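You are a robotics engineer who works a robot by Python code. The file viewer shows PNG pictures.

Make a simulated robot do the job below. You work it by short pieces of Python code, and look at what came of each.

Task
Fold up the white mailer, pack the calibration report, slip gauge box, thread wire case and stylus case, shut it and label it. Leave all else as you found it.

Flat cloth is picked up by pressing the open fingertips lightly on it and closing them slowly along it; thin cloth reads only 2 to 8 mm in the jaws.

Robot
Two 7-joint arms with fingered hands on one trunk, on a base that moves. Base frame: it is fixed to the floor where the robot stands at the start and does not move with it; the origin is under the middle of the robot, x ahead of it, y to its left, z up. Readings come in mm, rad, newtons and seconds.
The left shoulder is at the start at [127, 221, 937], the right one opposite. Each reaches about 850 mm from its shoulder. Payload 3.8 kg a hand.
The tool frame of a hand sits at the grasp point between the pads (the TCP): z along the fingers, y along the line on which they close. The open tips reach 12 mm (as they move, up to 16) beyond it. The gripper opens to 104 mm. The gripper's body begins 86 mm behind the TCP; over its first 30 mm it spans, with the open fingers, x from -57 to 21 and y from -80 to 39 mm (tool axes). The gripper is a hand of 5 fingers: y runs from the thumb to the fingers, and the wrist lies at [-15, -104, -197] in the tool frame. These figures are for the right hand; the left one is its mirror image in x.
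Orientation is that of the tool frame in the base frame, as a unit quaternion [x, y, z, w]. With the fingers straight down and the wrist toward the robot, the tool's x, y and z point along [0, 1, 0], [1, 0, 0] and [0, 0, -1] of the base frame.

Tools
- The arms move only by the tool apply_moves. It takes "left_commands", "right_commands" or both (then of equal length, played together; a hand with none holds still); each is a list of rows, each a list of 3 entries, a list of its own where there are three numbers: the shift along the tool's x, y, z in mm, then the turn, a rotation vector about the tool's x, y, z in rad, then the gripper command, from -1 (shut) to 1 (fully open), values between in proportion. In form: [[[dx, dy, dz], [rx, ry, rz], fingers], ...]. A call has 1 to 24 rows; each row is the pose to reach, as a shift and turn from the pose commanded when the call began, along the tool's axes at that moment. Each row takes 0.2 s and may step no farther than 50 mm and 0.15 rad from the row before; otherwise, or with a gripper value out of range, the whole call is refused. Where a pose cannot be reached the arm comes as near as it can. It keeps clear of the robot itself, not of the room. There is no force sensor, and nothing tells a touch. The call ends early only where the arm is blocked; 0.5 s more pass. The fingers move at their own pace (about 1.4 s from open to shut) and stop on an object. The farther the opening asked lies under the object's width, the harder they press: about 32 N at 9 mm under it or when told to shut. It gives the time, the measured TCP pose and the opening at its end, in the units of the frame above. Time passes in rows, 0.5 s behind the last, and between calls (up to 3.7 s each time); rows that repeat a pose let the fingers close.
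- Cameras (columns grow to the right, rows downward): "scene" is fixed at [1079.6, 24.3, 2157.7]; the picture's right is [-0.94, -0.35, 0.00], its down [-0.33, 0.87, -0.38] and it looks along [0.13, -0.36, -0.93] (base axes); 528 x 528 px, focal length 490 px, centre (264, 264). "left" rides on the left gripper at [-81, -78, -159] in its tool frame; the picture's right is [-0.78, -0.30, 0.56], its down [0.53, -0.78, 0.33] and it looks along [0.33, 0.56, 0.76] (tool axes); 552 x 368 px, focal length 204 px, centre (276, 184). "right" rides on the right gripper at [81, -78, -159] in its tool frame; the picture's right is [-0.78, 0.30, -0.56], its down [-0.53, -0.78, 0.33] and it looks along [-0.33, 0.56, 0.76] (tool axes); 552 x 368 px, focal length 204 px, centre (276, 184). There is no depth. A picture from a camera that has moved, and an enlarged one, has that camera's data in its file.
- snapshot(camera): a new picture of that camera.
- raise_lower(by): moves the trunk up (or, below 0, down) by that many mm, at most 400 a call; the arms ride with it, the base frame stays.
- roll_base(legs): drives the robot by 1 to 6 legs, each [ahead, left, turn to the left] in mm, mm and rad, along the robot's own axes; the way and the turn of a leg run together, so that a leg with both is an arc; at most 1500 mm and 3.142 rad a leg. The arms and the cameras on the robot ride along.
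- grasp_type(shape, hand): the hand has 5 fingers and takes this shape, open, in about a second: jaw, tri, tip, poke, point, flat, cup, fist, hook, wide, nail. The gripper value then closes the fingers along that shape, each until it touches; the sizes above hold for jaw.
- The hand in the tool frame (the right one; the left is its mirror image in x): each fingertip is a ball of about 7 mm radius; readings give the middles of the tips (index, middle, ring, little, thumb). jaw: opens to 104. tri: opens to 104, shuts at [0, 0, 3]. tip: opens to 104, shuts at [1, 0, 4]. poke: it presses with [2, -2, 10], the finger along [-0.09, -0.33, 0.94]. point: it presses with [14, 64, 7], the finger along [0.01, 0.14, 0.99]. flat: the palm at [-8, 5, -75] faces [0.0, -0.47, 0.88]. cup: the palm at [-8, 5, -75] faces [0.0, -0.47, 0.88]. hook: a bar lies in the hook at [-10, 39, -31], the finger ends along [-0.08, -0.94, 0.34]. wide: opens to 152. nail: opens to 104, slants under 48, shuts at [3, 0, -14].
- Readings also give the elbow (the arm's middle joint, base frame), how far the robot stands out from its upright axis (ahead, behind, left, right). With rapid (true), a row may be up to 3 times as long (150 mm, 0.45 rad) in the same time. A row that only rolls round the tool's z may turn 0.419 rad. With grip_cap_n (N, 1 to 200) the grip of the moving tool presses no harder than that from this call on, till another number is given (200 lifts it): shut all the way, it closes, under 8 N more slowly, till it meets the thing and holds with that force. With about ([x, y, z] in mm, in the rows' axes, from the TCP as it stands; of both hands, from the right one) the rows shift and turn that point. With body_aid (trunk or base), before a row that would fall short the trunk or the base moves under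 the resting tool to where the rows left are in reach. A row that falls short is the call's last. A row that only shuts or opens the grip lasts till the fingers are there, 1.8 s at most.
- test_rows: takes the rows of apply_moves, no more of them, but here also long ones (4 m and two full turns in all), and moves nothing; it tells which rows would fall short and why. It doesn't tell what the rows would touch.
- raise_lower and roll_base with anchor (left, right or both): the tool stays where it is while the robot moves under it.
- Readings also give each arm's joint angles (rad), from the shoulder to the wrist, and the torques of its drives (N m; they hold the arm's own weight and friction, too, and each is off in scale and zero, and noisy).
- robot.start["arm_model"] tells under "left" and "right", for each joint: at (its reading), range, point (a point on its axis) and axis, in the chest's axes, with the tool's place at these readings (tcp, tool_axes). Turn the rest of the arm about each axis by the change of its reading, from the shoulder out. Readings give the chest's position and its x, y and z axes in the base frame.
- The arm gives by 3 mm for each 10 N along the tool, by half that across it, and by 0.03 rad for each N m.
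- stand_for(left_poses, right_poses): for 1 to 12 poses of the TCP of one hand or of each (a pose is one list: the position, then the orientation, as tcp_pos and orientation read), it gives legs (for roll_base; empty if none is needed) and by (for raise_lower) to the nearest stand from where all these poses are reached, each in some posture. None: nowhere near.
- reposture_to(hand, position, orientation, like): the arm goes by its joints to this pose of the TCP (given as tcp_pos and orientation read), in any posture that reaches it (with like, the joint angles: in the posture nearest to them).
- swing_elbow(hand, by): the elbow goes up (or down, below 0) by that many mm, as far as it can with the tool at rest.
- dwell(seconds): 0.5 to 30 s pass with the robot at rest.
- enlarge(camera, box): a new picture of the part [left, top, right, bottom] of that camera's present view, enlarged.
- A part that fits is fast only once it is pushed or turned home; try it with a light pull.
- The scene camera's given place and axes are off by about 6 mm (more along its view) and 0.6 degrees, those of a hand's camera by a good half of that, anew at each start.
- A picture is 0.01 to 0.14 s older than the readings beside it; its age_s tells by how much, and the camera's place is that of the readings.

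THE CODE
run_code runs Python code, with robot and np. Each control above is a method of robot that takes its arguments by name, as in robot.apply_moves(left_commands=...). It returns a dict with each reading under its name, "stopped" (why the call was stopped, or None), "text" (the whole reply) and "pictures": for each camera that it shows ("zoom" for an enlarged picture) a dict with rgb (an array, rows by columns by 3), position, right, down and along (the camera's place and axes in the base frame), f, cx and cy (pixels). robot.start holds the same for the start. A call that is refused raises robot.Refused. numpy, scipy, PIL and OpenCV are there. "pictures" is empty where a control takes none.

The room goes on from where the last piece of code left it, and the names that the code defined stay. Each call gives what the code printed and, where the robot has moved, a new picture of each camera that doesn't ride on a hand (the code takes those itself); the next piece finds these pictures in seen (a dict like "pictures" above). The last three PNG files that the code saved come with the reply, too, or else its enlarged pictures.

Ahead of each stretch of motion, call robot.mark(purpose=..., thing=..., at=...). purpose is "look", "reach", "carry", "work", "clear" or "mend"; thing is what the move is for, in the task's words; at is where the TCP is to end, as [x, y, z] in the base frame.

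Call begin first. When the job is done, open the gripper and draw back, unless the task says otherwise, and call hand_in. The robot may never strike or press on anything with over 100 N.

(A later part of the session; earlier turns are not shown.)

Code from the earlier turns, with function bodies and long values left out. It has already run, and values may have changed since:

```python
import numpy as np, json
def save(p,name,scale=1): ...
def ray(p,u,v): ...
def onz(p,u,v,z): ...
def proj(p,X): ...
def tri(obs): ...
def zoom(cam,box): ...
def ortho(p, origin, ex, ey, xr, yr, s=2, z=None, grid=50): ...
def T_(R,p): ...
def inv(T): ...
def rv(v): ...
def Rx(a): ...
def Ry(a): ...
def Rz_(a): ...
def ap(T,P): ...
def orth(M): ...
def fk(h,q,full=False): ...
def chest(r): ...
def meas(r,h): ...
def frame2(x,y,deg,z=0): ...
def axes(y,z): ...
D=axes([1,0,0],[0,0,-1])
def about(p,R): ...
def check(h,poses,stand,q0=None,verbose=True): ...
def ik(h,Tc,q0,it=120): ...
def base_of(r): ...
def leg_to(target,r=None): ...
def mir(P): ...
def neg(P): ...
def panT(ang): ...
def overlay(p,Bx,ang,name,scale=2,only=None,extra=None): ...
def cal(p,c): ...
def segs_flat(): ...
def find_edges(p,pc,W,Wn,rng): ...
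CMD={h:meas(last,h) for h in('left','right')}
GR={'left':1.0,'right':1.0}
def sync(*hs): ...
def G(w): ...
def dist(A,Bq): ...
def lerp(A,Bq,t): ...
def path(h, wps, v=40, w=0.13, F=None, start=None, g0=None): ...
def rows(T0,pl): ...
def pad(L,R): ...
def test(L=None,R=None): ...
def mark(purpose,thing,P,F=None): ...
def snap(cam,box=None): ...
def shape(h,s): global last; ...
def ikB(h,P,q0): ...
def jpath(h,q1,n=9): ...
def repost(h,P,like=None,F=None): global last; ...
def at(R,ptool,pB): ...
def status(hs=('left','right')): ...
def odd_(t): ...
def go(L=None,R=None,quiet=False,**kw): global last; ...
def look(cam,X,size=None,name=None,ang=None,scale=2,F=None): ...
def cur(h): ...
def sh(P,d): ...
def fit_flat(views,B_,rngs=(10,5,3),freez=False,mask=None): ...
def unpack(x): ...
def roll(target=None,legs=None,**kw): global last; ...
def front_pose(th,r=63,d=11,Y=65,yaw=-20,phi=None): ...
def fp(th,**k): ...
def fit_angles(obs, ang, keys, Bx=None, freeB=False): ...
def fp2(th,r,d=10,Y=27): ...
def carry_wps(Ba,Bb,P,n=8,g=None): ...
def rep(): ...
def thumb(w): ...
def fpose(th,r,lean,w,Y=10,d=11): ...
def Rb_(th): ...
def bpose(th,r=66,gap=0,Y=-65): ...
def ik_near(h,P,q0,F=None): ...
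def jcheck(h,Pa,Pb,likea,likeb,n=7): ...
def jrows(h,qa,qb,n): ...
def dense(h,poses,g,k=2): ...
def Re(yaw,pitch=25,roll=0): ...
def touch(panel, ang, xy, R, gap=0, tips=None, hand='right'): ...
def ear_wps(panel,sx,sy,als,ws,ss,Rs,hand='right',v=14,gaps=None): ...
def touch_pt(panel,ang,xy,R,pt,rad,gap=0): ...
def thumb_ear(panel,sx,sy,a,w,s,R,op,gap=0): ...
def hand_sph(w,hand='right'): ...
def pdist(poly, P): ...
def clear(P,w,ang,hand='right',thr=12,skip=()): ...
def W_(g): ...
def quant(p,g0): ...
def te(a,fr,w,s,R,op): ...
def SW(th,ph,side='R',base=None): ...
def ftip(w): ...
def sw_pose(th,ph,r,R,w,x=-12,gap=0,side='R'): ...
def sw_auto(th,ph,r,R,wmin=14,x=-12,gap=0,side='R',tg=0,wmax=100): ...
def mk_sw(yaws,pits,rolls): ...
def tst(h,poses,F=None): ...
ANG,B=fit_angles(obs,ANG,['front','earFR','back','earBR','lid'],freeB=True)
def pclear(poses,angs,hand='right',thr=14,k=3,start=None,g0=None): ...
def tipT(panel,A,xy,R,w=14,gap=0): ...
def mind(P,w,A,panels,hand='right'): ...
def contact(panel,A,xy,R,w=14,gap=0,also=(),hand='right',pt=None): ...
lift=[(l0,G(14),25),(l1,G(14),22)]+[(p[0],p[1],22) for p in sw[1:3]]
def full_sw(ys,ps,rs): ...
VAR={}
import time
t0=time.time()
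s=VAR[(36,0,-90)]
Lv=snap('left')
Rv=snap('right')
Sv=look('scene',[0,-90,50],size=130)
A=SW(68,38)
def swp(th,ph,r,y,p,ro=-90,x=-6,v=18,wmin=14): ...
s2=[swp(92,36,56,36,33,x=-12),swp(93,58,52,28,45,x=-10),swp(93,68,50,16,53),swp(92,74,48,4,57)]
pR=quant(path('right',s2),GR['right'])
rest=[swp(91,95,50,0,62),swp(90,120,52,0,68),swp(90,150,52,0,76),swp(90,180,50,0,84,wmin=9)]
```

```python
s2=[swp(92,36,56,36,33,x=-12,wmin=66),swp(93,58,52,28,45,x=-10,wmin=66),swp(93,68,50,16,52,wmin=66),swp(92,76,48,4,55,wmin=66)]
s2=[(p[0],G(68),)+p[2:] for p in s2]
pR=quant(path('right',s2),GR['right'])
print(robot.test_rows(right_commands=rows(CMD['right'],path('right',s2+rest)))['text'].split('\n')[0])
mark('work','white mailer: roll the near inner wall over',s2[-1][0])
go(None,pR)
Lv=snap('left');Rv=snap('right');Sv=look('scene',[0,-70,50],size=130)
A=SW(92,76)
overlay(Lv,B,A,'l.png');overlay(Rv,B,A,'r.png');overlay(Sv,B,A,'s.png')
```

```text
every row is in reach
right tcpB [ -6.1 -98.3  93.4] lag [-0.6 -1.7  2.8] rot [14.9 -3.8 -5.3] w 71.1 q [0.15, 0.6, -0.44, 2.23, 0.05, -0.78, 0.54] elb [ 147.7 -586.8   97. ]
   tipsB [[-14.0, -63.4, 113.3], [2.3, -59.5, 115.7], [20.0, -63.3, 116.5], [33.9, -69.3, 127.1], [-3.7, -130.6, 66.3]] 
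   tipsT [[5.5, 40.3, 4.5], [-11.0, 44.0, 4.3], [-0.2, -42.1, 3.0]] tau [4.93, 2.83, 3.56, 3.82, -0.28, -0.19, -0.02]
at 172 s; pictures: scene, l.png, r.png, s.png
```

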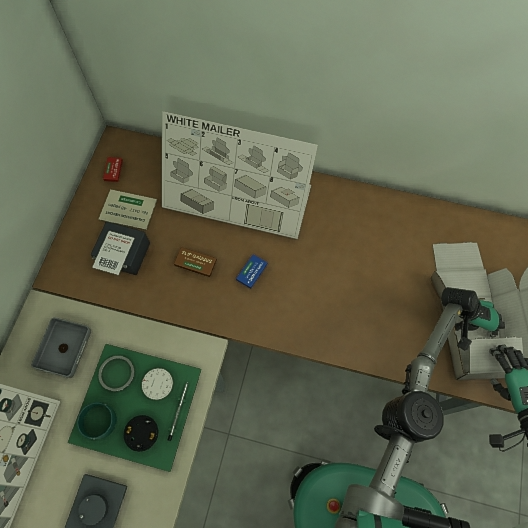

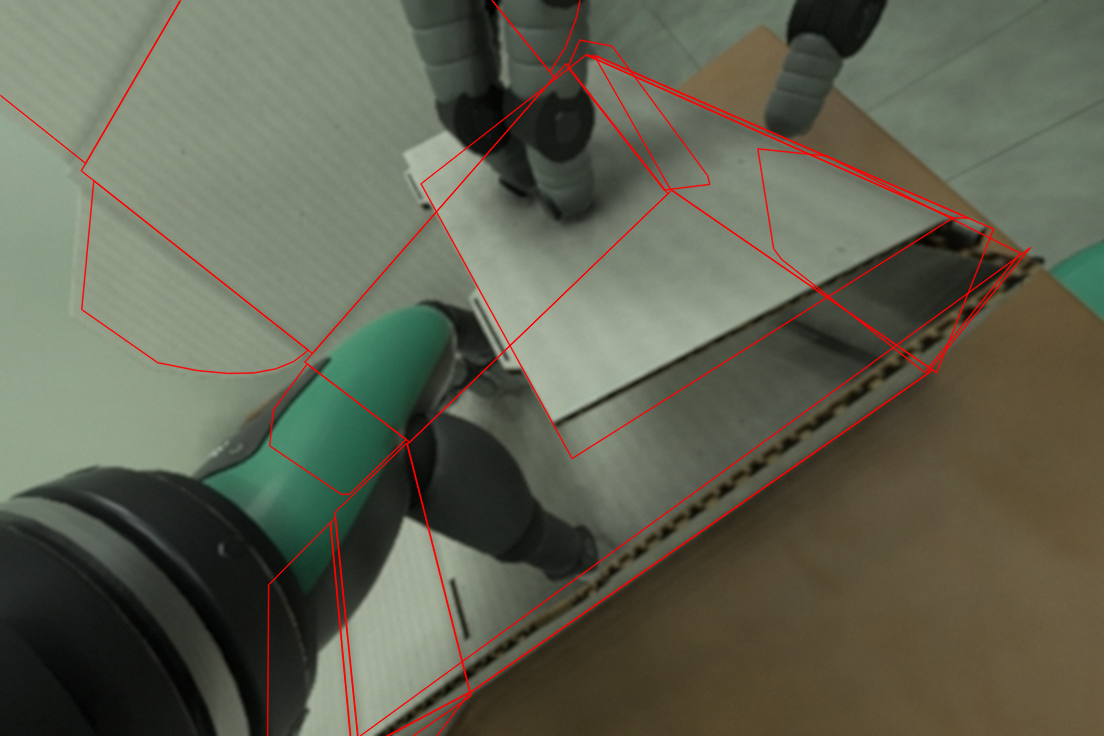

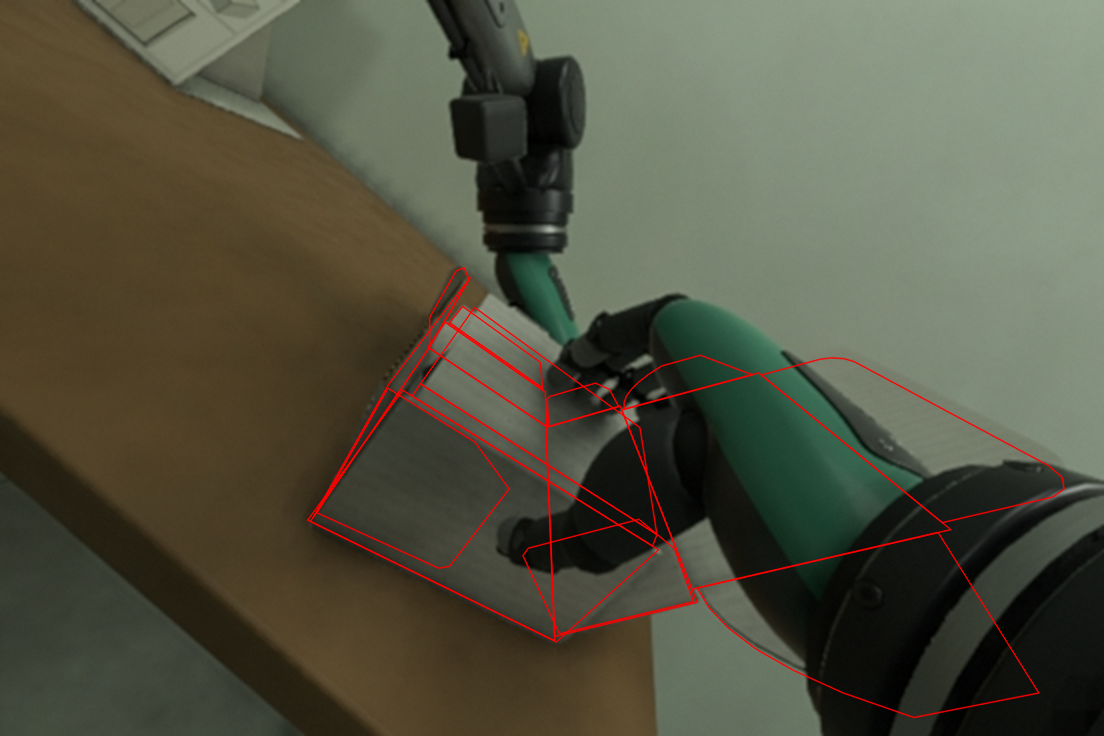

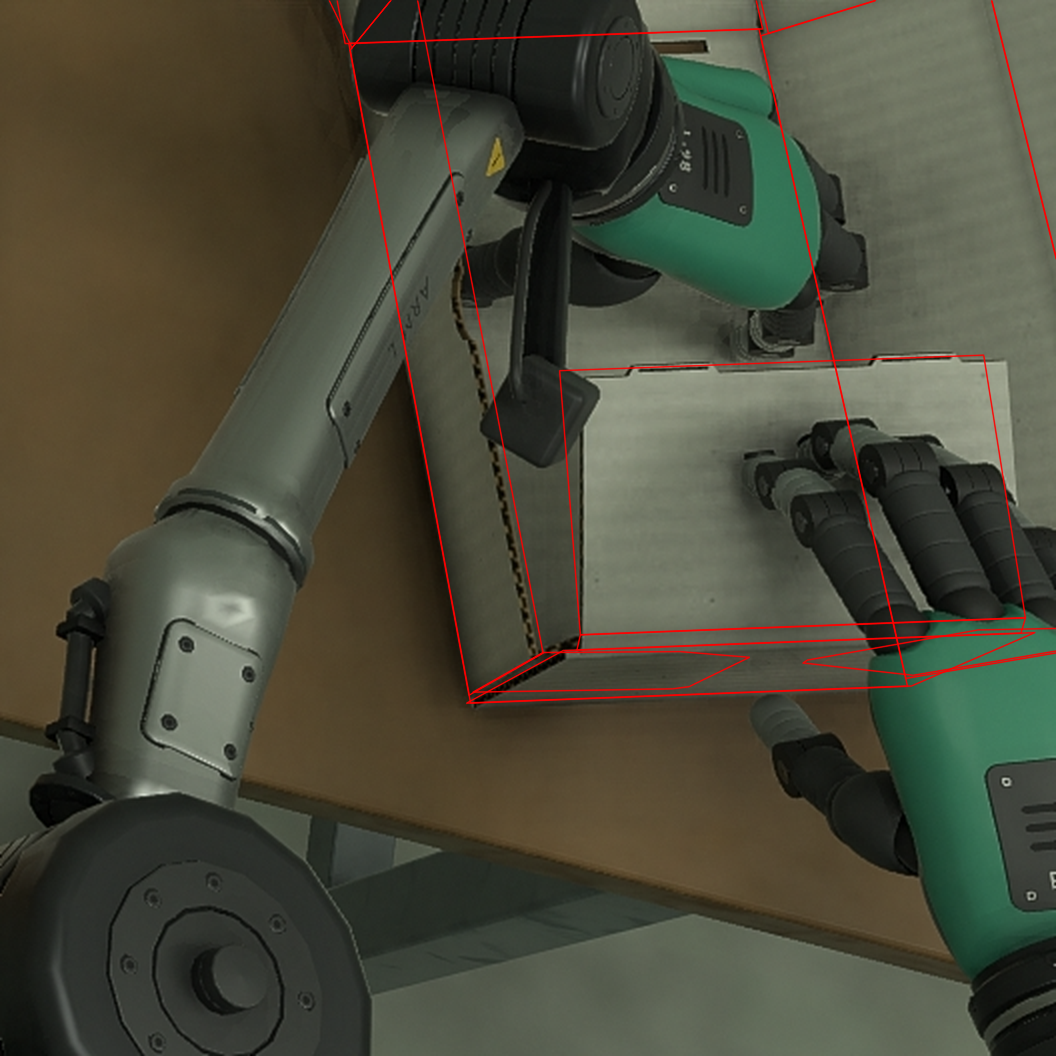

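```python
q=look('right',[60,-112,88],size=110,name='r.png',ang=SW(92,70))
q2=look('scene',[70,-105,88],size=60,name='s.png')
A=SW(92,84)
def edge(back,lid,tk=0,Y=-45): return ap(panT(dict(ANG,back=back,lid=lid,tuck=tk))['tuck'],[369,Y,-1.5])
def Rh(yaw,pitch): return Rz_(yaw)@Ry(-(90-pitch))@D
print(Rh(20,45).round(2))
hk=np.array([10,36,-29.])
for yaw,pit in((20,45),(20,55),(30,50),(10,40),(15,62)):
    R=Rh(yaw,pit)
    wp=[(T_(D,[-11,16,130]),1),(at(R,hk,[60,-10,300]),1),(at(R,hk,edge(56,-1)+[25,0,45]),1),(at(R,hk,edge(56,-1)+[18,0,-2]),1),(at(R,hk,edge(68,5)),1),(at(R,hk,edge(78,12)),1),(at(R,hk,edge(88,18)),1)]
    print(yaw,pit,tst('left',wp))
print([p[0][:3,3] for p in wp])
```

```text
[[-0.3  0.7  0.7]
 [ 0.9  0.2  0.2]
 [ 0.   0.7 -0.7]]
20 45 every row is in reach
20 55 left hand would fall short: row 3 (row 3: joint 2 at its end (1 is at the shoulder); short by 8.0 mm and 0.0 rad; another posture of the arm reaches the last pose; with body_aid the robot looks for a place from which the rows are in reach)
30 50 every row is in reach
10 40 left hand would fall short: row 3, 4 (row 3: joint 2 at its end (1 is at the shoulder); short by 9.0 mm and 0.0 rad; another posture of the arm reaches the last pose; with body_aid the robot looks for a place from which the rows are in reach)
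15 62 left hand would fall short: row 3, 4 (row 3: joint 2 at its end (1 is at the shoulder); short by 18.0 mm and 0.0 rad; another posture of the arm reaches the last pose; with body_aid the robot looks for a place from which the rows are in reach)
[array([-11.,  16., 130.]), array([ 45. , -24.4, 257.5]), array([252.5, -59.4, 248.5]), array([245.5, -59.4, 201.5]), array([152. , -59.4, 241.5]), array([ 75.4, -59.4, 255.5]), array([  1.8, -59.4, 249.3])]
at 172 s; pictures: scene, r.png, s.png
```

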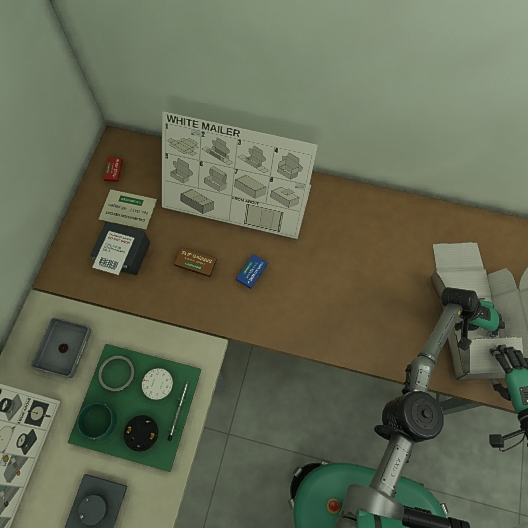

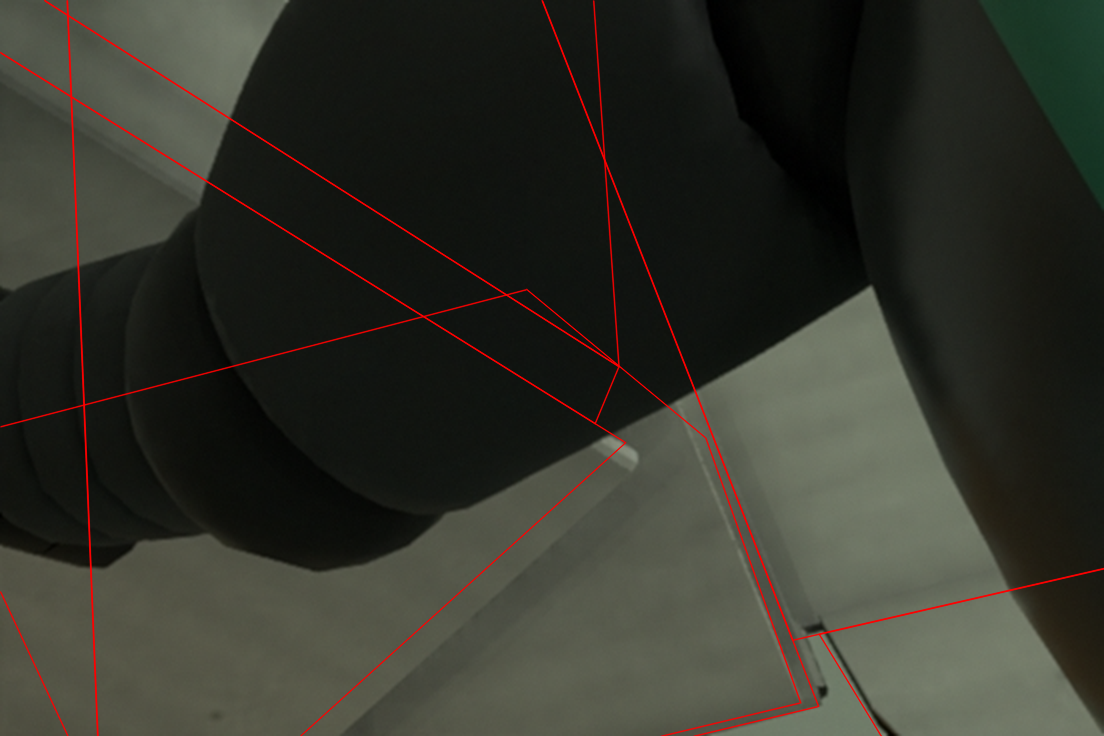

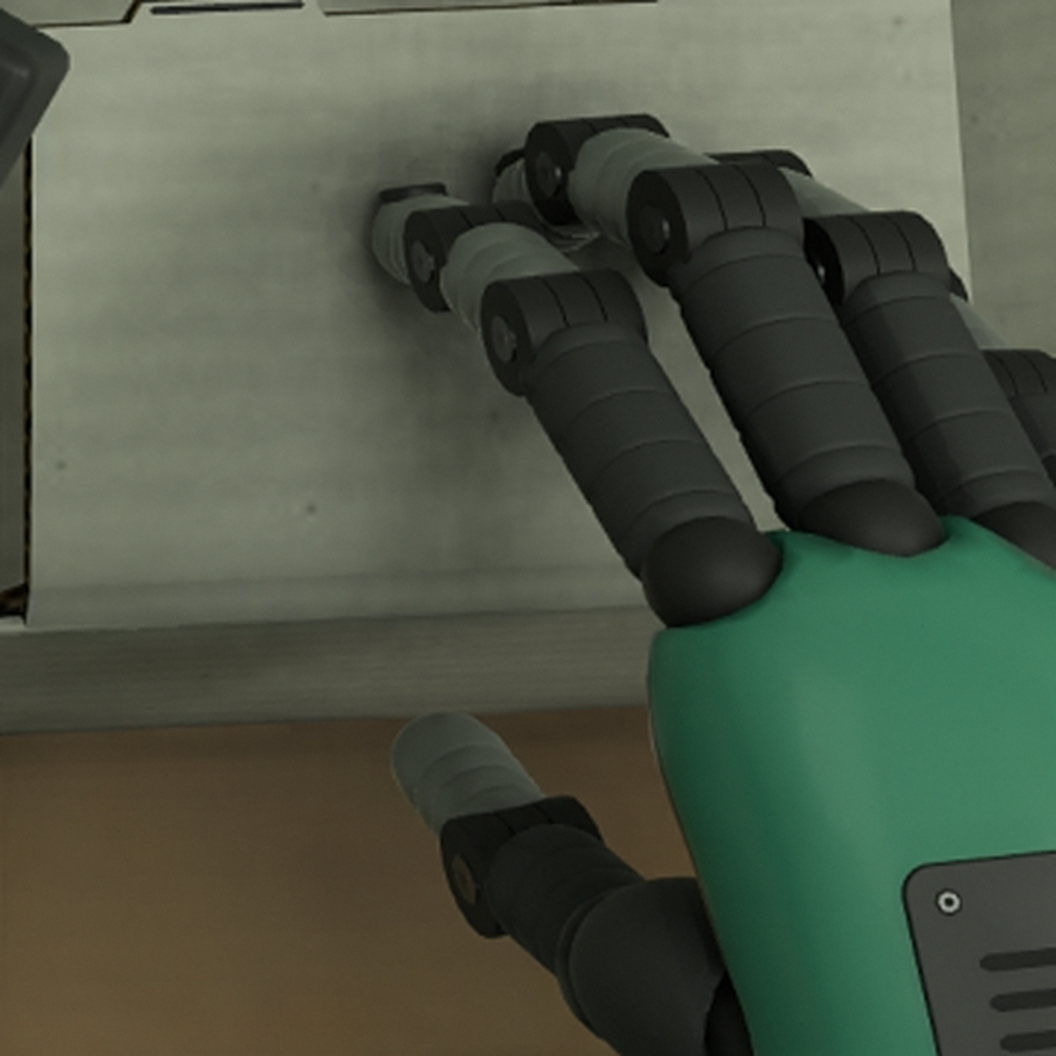

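```python
PR=cur('right').copy();PR[:3,3]+=[0,3,-13]
pR=path('right',[(PR,None,7)])
Rk=Rh(25,47)
PL0=cur('left').copy();PL1=PL0.copy();PL1[:3,3]+=[2,3,40];PL2=PL0.copy();PL2[:3,3]+=[6,5,125]
pL=[(CMD['left'],GR['left'])]*2+path('left',[(PL1,None,25),(PL2,None,40),(at(Rk,hk,[85,-25,305]),None,45)])
print(tst('left',[(PL2,1),(at(Rk,hk,[85,-25,305]),1)]))
mark('reach','white mailer: lid top edge',at(Rk,hk,[85,-25,305]))
go(pL,pR)
shape('left','hook')
Lv=snap('left');Rv=snap('right');Sv=look('scene',[60,-40,80],size=190)
A=SW(92,86)
overlay(Lv,B,A,'l.png');overlay(Rv,B,A,'r.png');overlay(Sv,B,A,'s.png')
```

```text
every row is in reach
left tcpB [ 84.3 -38.1 258.6] lag [ 1.  -1.3 -0.6] rot [ 0.6 -1.2  2.1] w 93.8 q [2.26, 0.12, -2.34, 1.58, -0.5, -0.41, 2.83] elb [-384.3 -216.5  485.3]
   tipsB [[124.0, -25.8, 292.3], [116.4, -10.8, 291.0], [107.2, 3.3, 294.3], [90.6, 12.3, 305.4], [50.6, -53.4, 219.6]] 
   tipsT [[-5.7, 53.1, 3.5], [11.1, 51.8, 4.1], [0.4, -53.7, 3.2]] tau [15.0, 2.92, 6.53, -6.96, -0.12, -1.27, 0.02]
right tcpB [ -5.2 -92.5  85.2] lag [0.4 1.1 7.6] rot [25.2 -7.5 -5.7] w 69.4 q [0.14, 0.58, -0.44, 2.21, 0.02, -0.74, 0.54] elb [ 146.2 -584.3   92. ]
   tipsB [[-13.7, -57.8, 106.1], [2.9, -58.0, 105.4], [20.8, -57.8, 108.8], [34.7, -63.8, 119.3], [-2.7, -124.5, 57.8]] 
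   tipsT [[6.1, 40.8, 4.0], [-10.5, 39.2, 3.9], [-0.2, -42.1, 3.0]] tau [0.42, 3.78, 0.37, 0.3, 0.74, -2.01, -0.03]
left hook 40.1 [[-8.0, 35.1, -14.8], [10.7, 39.6, -7.9], [27.6, 32.2, -14.1], [48.2, 22.6, -29.4], [-49.6, 48.5, -41.4]]
at 177 s; pictures: scene, l.png, r.png, s.png
```

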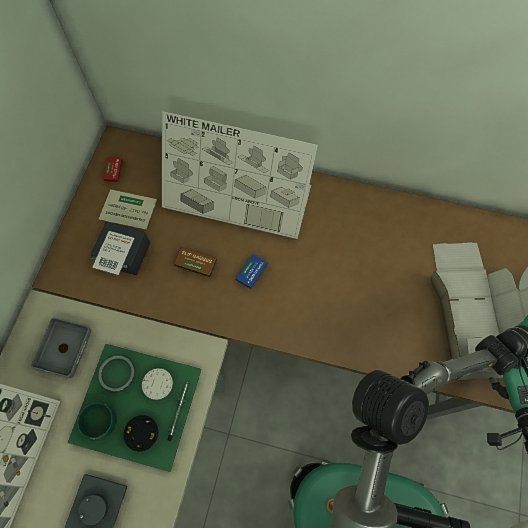

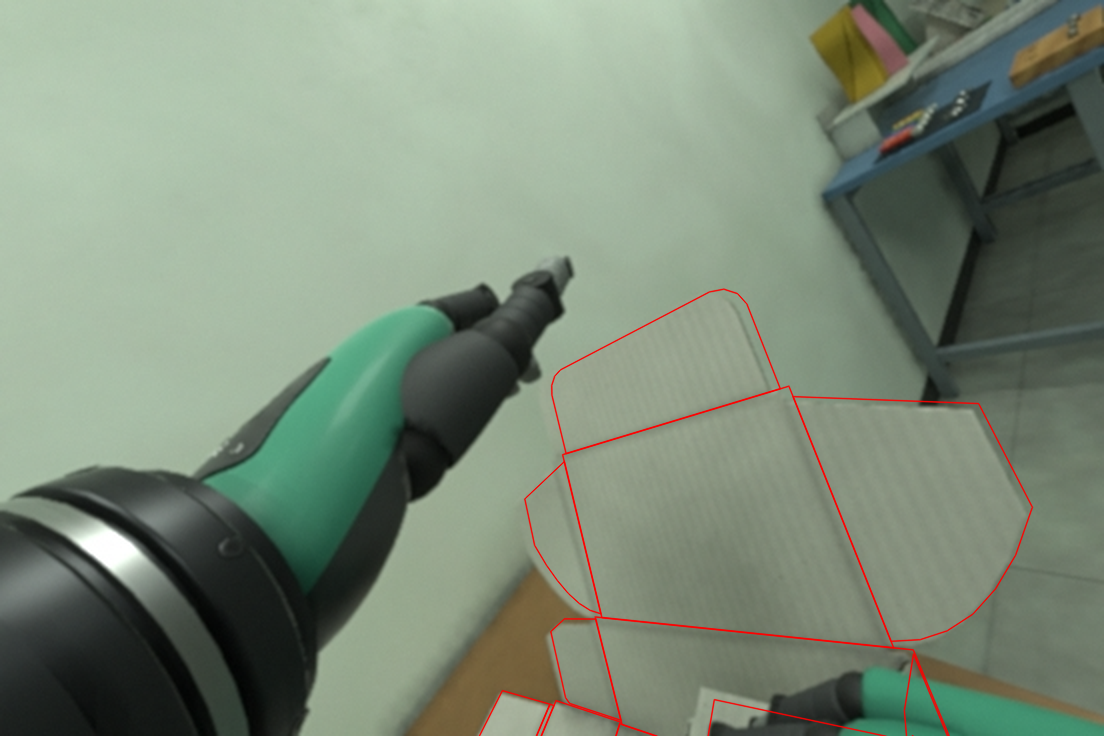

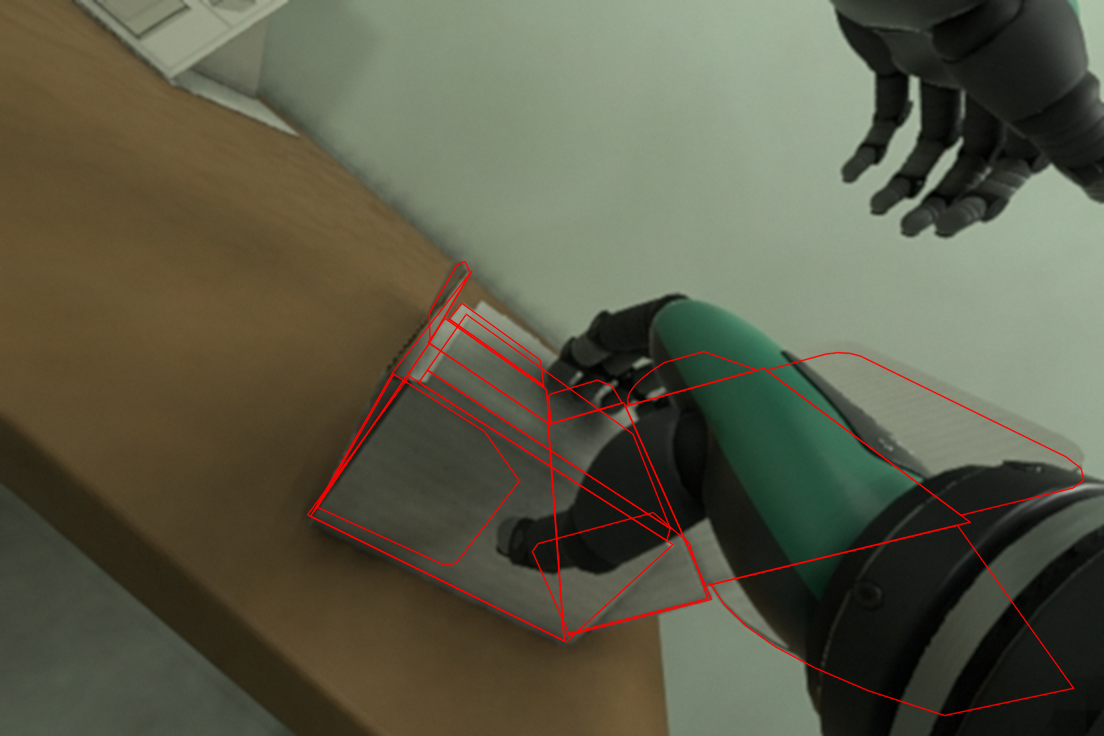

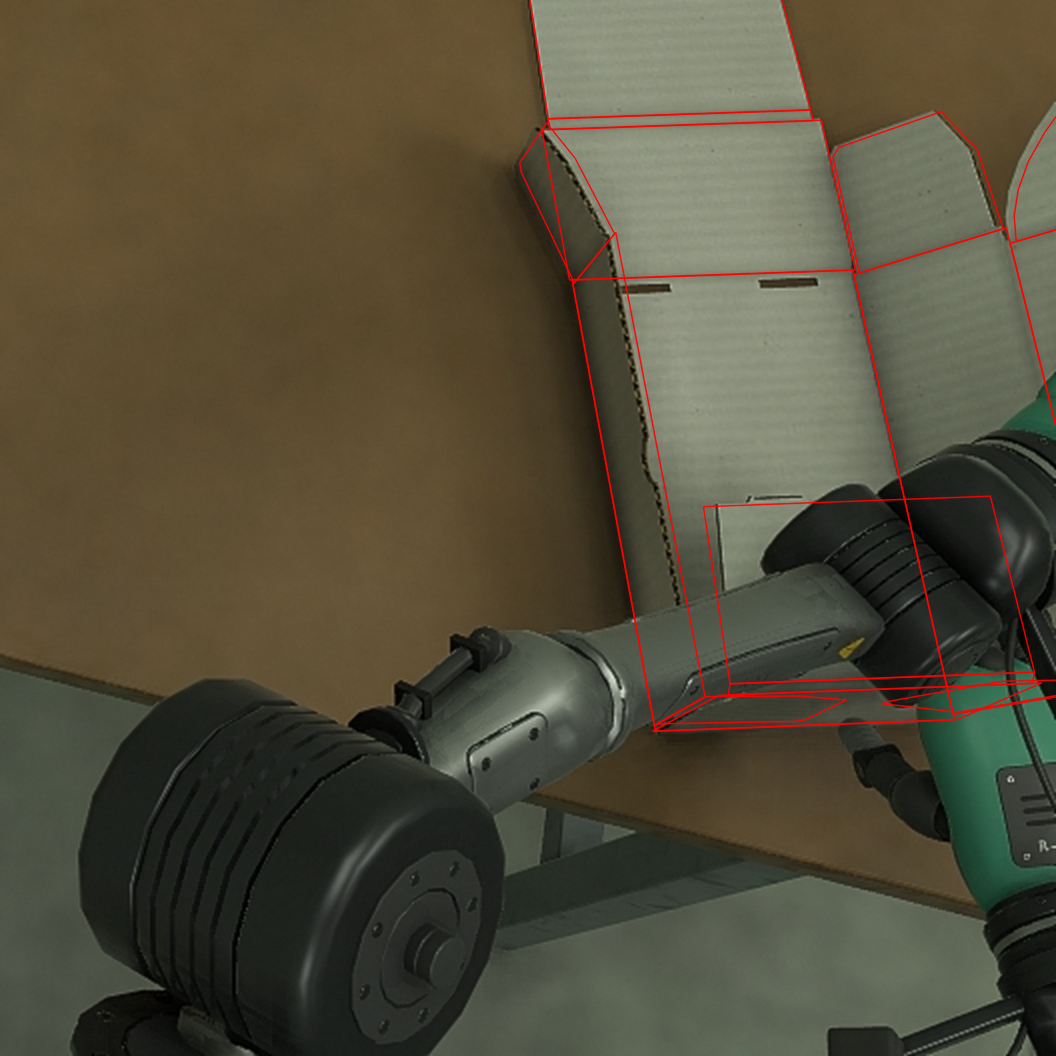

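```python
off=np.array([-2,17,49.])
def hp(back,lid,d=(0,0,0)): return T_(Rk,edge(back,lid)-off+np.array(d,float))
wl=[(hp(56,-1,(4,0,46)),1,45),(hp(56,-1,(9,0,22)),1,25),(hp(56,-1,(9,0,1)),1,15)]
pull=[(hp(60,3),1,18),(hp(67,8),1,25),(hp(74,12),1,25),(hp(82,16),1,25)]
print([p[0][:3,3] for p in wl+pull]);print(tst('left',wl+pull))
mark('reach','white mailer: lid top edge',wl[-1][0])
go(path('left',wl),None)
Lv=snap('left');Rv=snap('right')
overlay(Lv,B,A,'l.png');overlay(Rv,B,A,'r.png')
```

```text
[array([248.4, -62. , 243. ]), array([253.4, -62. , 219. ]), array([253.4, -62. , 198. ]), array([213.9, -62. , 215.7]), array([163. , -62. , 236.6]), array([112.9, -62. , 247. ]), array([ 56.7, -62. , 248.1])]
every row is in reach
left tcpB [258.3 -64.1 201.9] lag [ 4.9 -2.1  3.9] rot [ 22.7  12.  -13. ] w 40.1 q [1.73, -0.36, -1.98, 0.75, 0.01, -0.19, 1.94] elb [-241.9 -244.5  344.2]
   tipsB [[273.3, -66.4, 236.1], [272.9, -46.9, 234.8], [258.7, -34.5, 234.8], [242.9, -23.0, 245.7], [286.0, -107.8, 264.0]] 
   tipsT [[-7.4, 32.8, -16.5], [10.5, 37.2, -10.0], [-49.6, 48.5, -41.4]] tau [7.68, 4.48, 0.77, -3.38, 0.83, -0.52, 0.45]
at 179 s; pictures: scene, l.png, r.png
```

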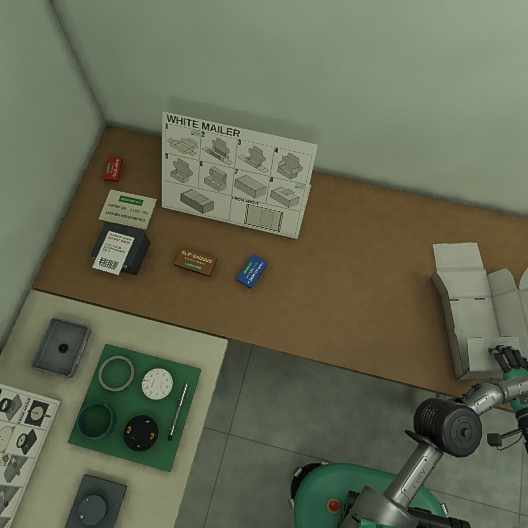

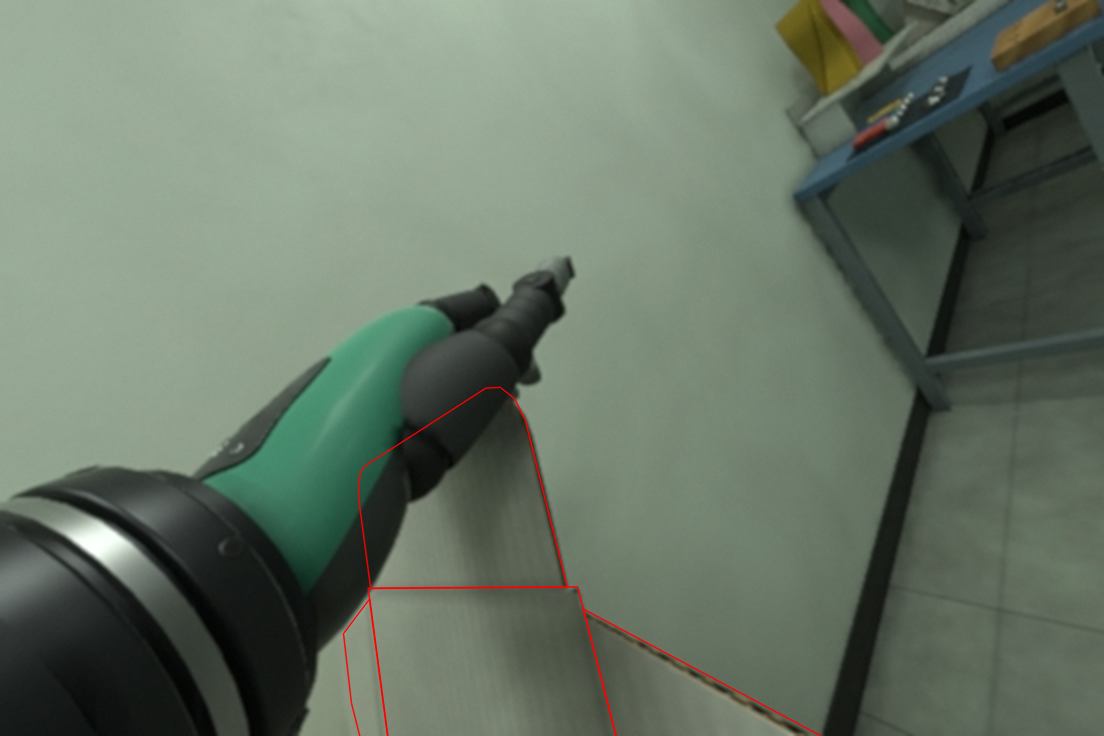

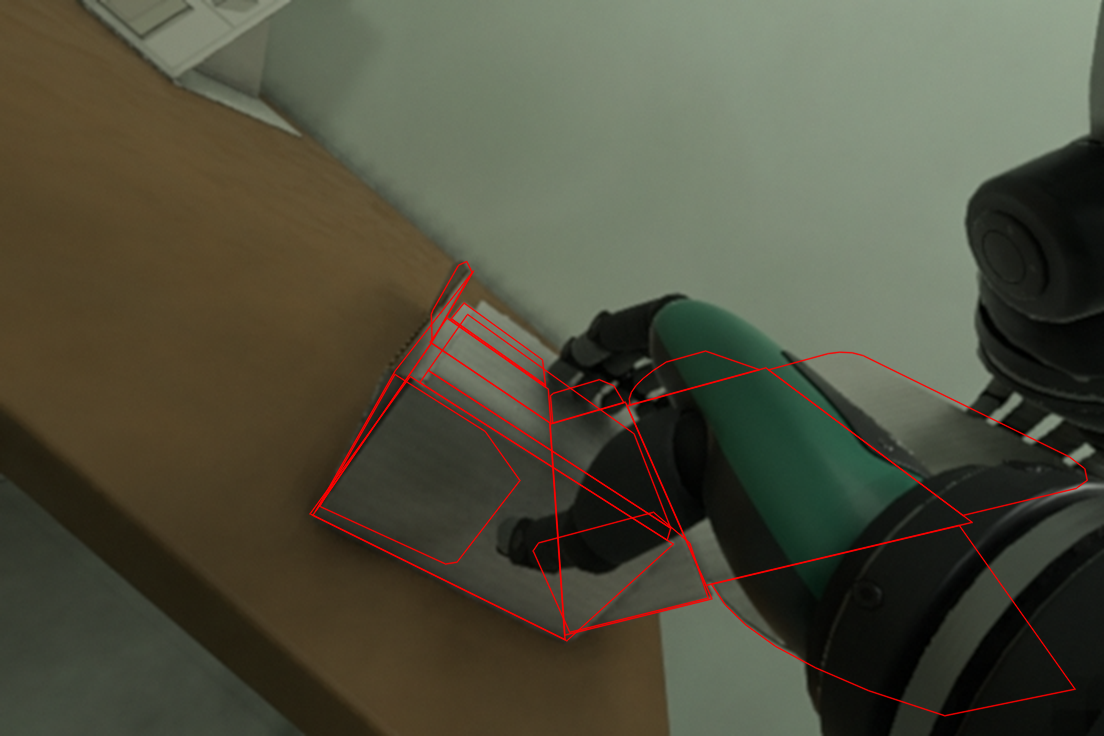

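```python
def hp2(back,lid,yaw,pit,dz=0):
    R=Rh(yaw,pit);return at(R,[22,41,-22],edge(back,lid,Y=-38)+[0,0,dz])
for a in((56,-1,25,47),(60,3,18,47)): print(hp2(*a)[:3,3])
pull=[(hp2(58,1,21,47,3),1,12),(hp2(62,4,14,48,1),1,18),(hp2(68,8,8,49),1,22),(hp2(75,12,4,50),1,24),(hp2(82,16,2,50,-1),1,24)]
print([p[0][:3,3] for p in pull]);print(tst('left',pull))
mark('work','white mailer: hold the back wall upright',pull[-1][0])
go(path('left',pull),None);status(['right'])
Lv=snap('left');Rv=snap('right');Sv=look('scene',[60,-40,80],size=190)
A=dict(SW(92,86),back=82,lid=16)
overlay(Lv,B,A,'l.png');overlay(Rv,B,A,'r.png');overlay(Sv,B,A,'s.png')
```

```text
[238.1 -64.3 202. ]
[204.4 -63.6 220.7]
[array([221.4, -63.9, 214.8]), array([189.3, -63.2, 228.3]), array([142.8, -62.1, 243.6]), array([ 90.1, -61.2, 253.5]), array([ 38.2, -60.6, 252.9])]
every row is in reach
left tcpB [ 37.8 -59.9 253.3] lag [-0.4  0.7  0.4] rot [ 1.5 -5.2  2.1] w 39.8 q [1.85, 0.48, -1.84, 1.51, -0.05, 0.27, 1.75] elb [-470.1 -178.9  386.5]
   tipsB [[52.4, -66.8, 287.1], [59.3, -48.7, 285.0], [52.2, -31.6, 285.5], [32.3, -11.6, 289.8], [49.8, -109.2, 316.2]] 
   tipsT [[-7.4, 32.8, -16.5], [10.5, 37.2, -10.0], [-49.6, 48.5, -41.4]] tau [16.45, -0.11, 8.62, -3.4, 0.34, -0.38, 0.08]
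right tcpB [ -5.4 -94.5  80. ] lag [ 0.2 -0.9  2.4] rot [ 6.9 -1.9 -7.1] w 69.5 q [0.14, 0.58, -0.45, 2.2, 0.03, -0.75, 0.54] elb [ 142.6 -586.8   93.8]
   tipsB [[-13.7, -59.3, 100.4], [3.3, -58.1, 100.6], [20.8, -59.4, 102.8], [34.8, -65.2, 113.4], [-3.1, -127.0, 53.2]] 
   tipsT [[6.1, 40.8, 4.0], [-11.0, 41.1, 3.9], [-0.2, -42.1, 3.0]] tau [5.17, 2.74, 3.66, 3.86, -0.17, -0.33, -0.03]
at 183 s; pictures: scene, l.png, r.png, s.png
```

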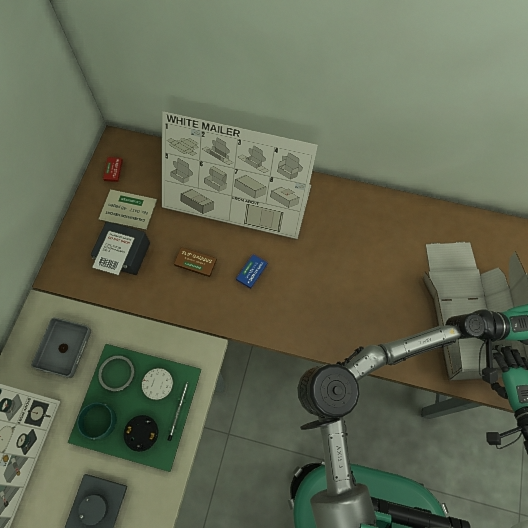

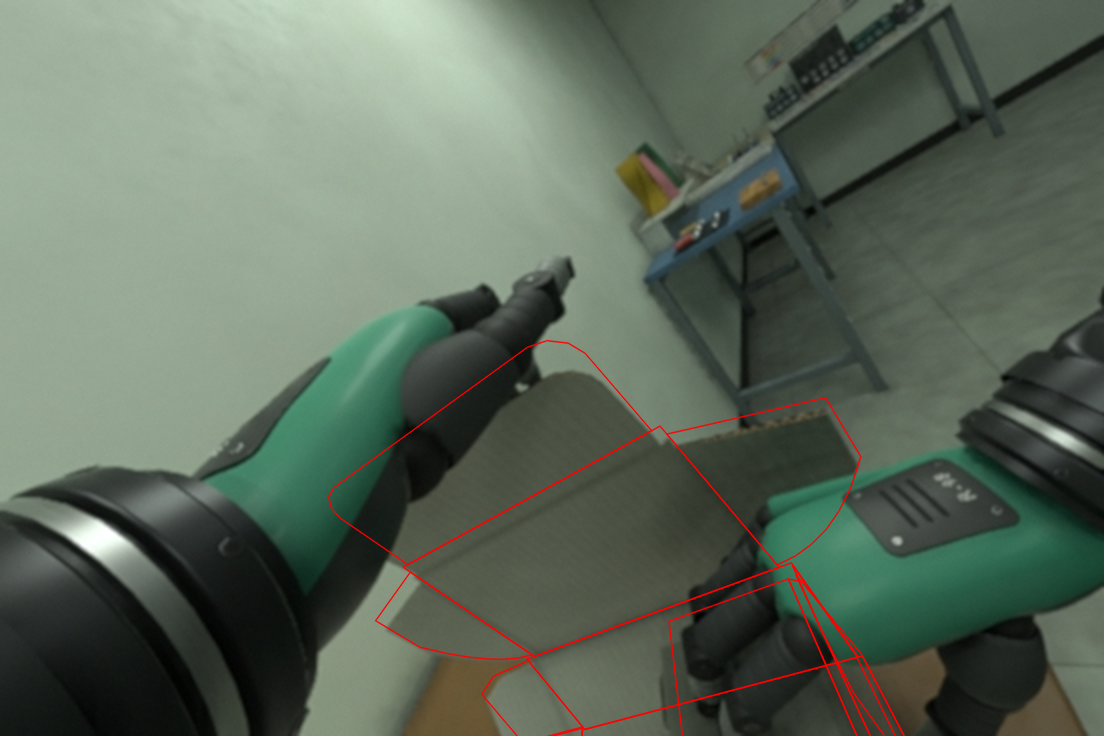

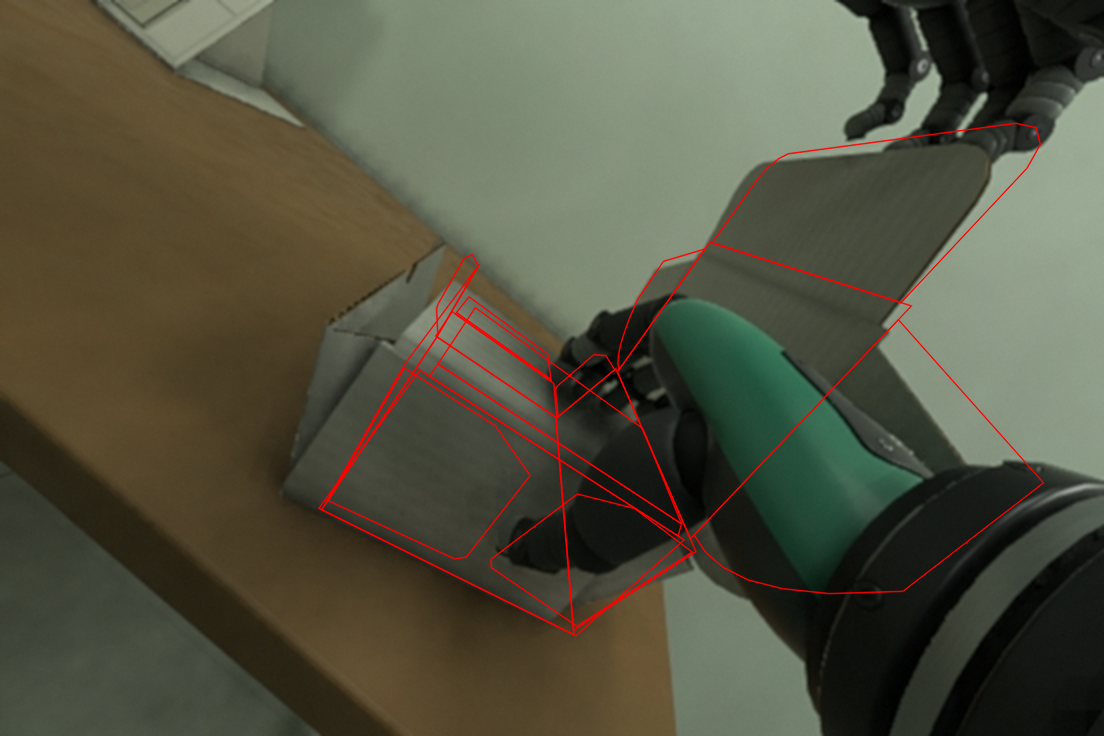

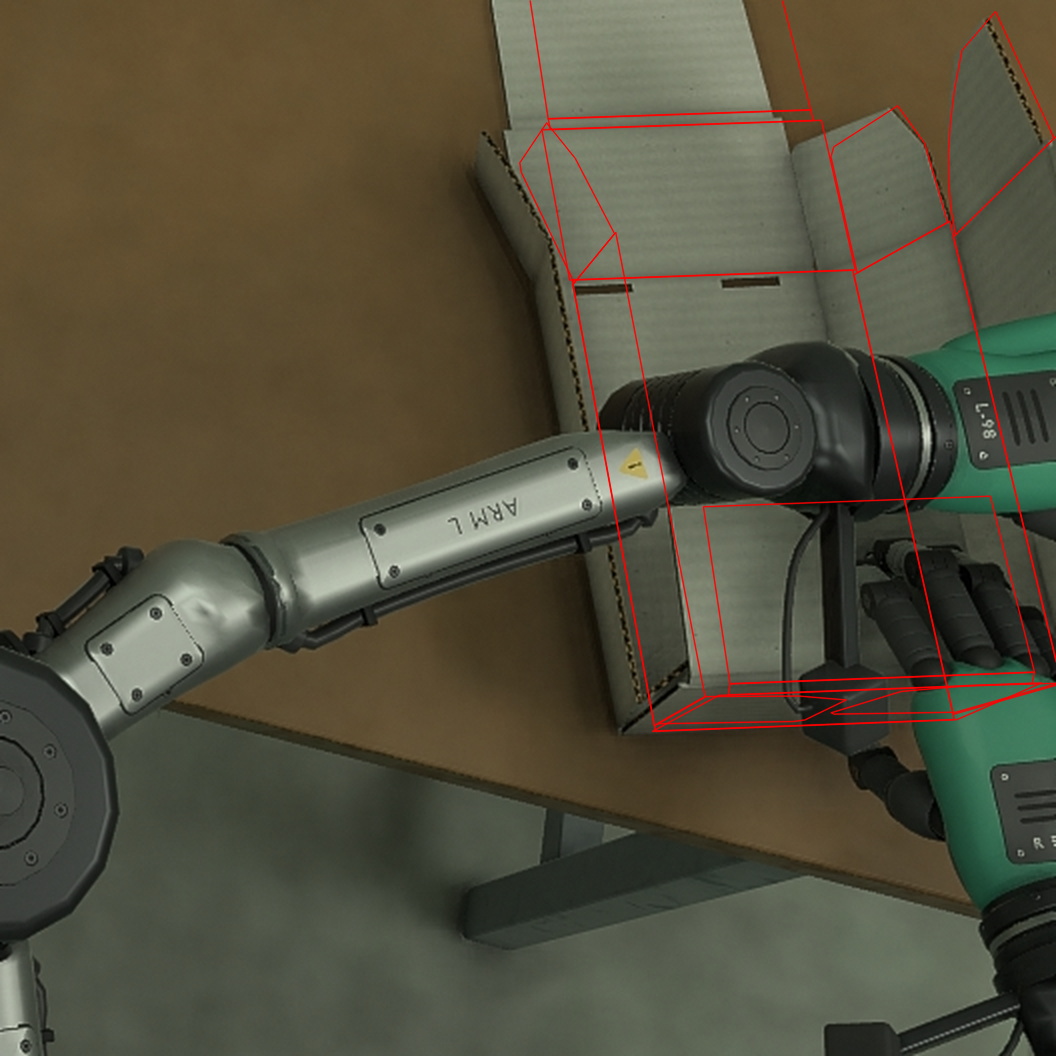

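```python
obs=[(Sv,'base',(38,107.1),750,282),(Sv,'base',(-38,107.1),604,289),(Sv,'sideR',(-73.3,-113,-3),622,735),(Sv,'sideL',(-73.3,195),504,131),(Sv,'sideL',(73.3,195),782,121),(Sv,'front',(-153,110.5,-1.5),548,243),(Sv,'front',(-153,-110.5,-1.5),640,700),
(Sv,'earFL',(-135.5,177.5),484,133),(Sv,'earBL',(135.5,177.5),893,108),(Sv,'back',(153,110.5),950,222),(Sv,'wingL',(261,174),988,20),(Sv,'sideR',(-73.3,-195,-3),678,686),
(Rv,'front',(-153,-110.5,-1.5),329,323),(Rv,'sideR',(-73.3,-113,-3),283,497),(Rv,'sideR',(-73.3,-195,-3),380,342),(Rv,'inR',(-66.5,-281,-3),453,281),(Rv,'tuck',(293,-97.5),884,322),(Lv,'wingR',(261,-174),826,411),(Lv,'tuck',(293,-97.5),662,445),(Lv,'tuck',(369,-78),566,372)]
A,B2=fit_angles(obs,dict(A,tuck=0),['front','earFL','back','lid','tuck','sideR','inR'],freeB=True)
overlay(Lv,B2,A,'l.png');overlay(Sv,B2,A,'s.png')
q=look('right',[-80,-112,80],size=130,F=B2);overlay(q,B2,A,'r.png')
```

```text
{'front': np.float64(77.1), 'earFL': np.float64(-16.6), 'back': np.float64(60.1), 'lid': np.float64(41.6), 'tuck': np.float64(2.9), 'sideR': np.float64(98.1), 'inR': np.float64(36.3)} [-18.2  -0.2   0.8] res [ 1.2  1.4  3.1  1.4  0.4  1.9  1.6  0.6  1.   4.   0.5  0.6  0.4  2.3  1.5  0.5  2.9  1.3  0.6 11.2]
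at 183 s; pictures: l.png, s.png, r.png
```

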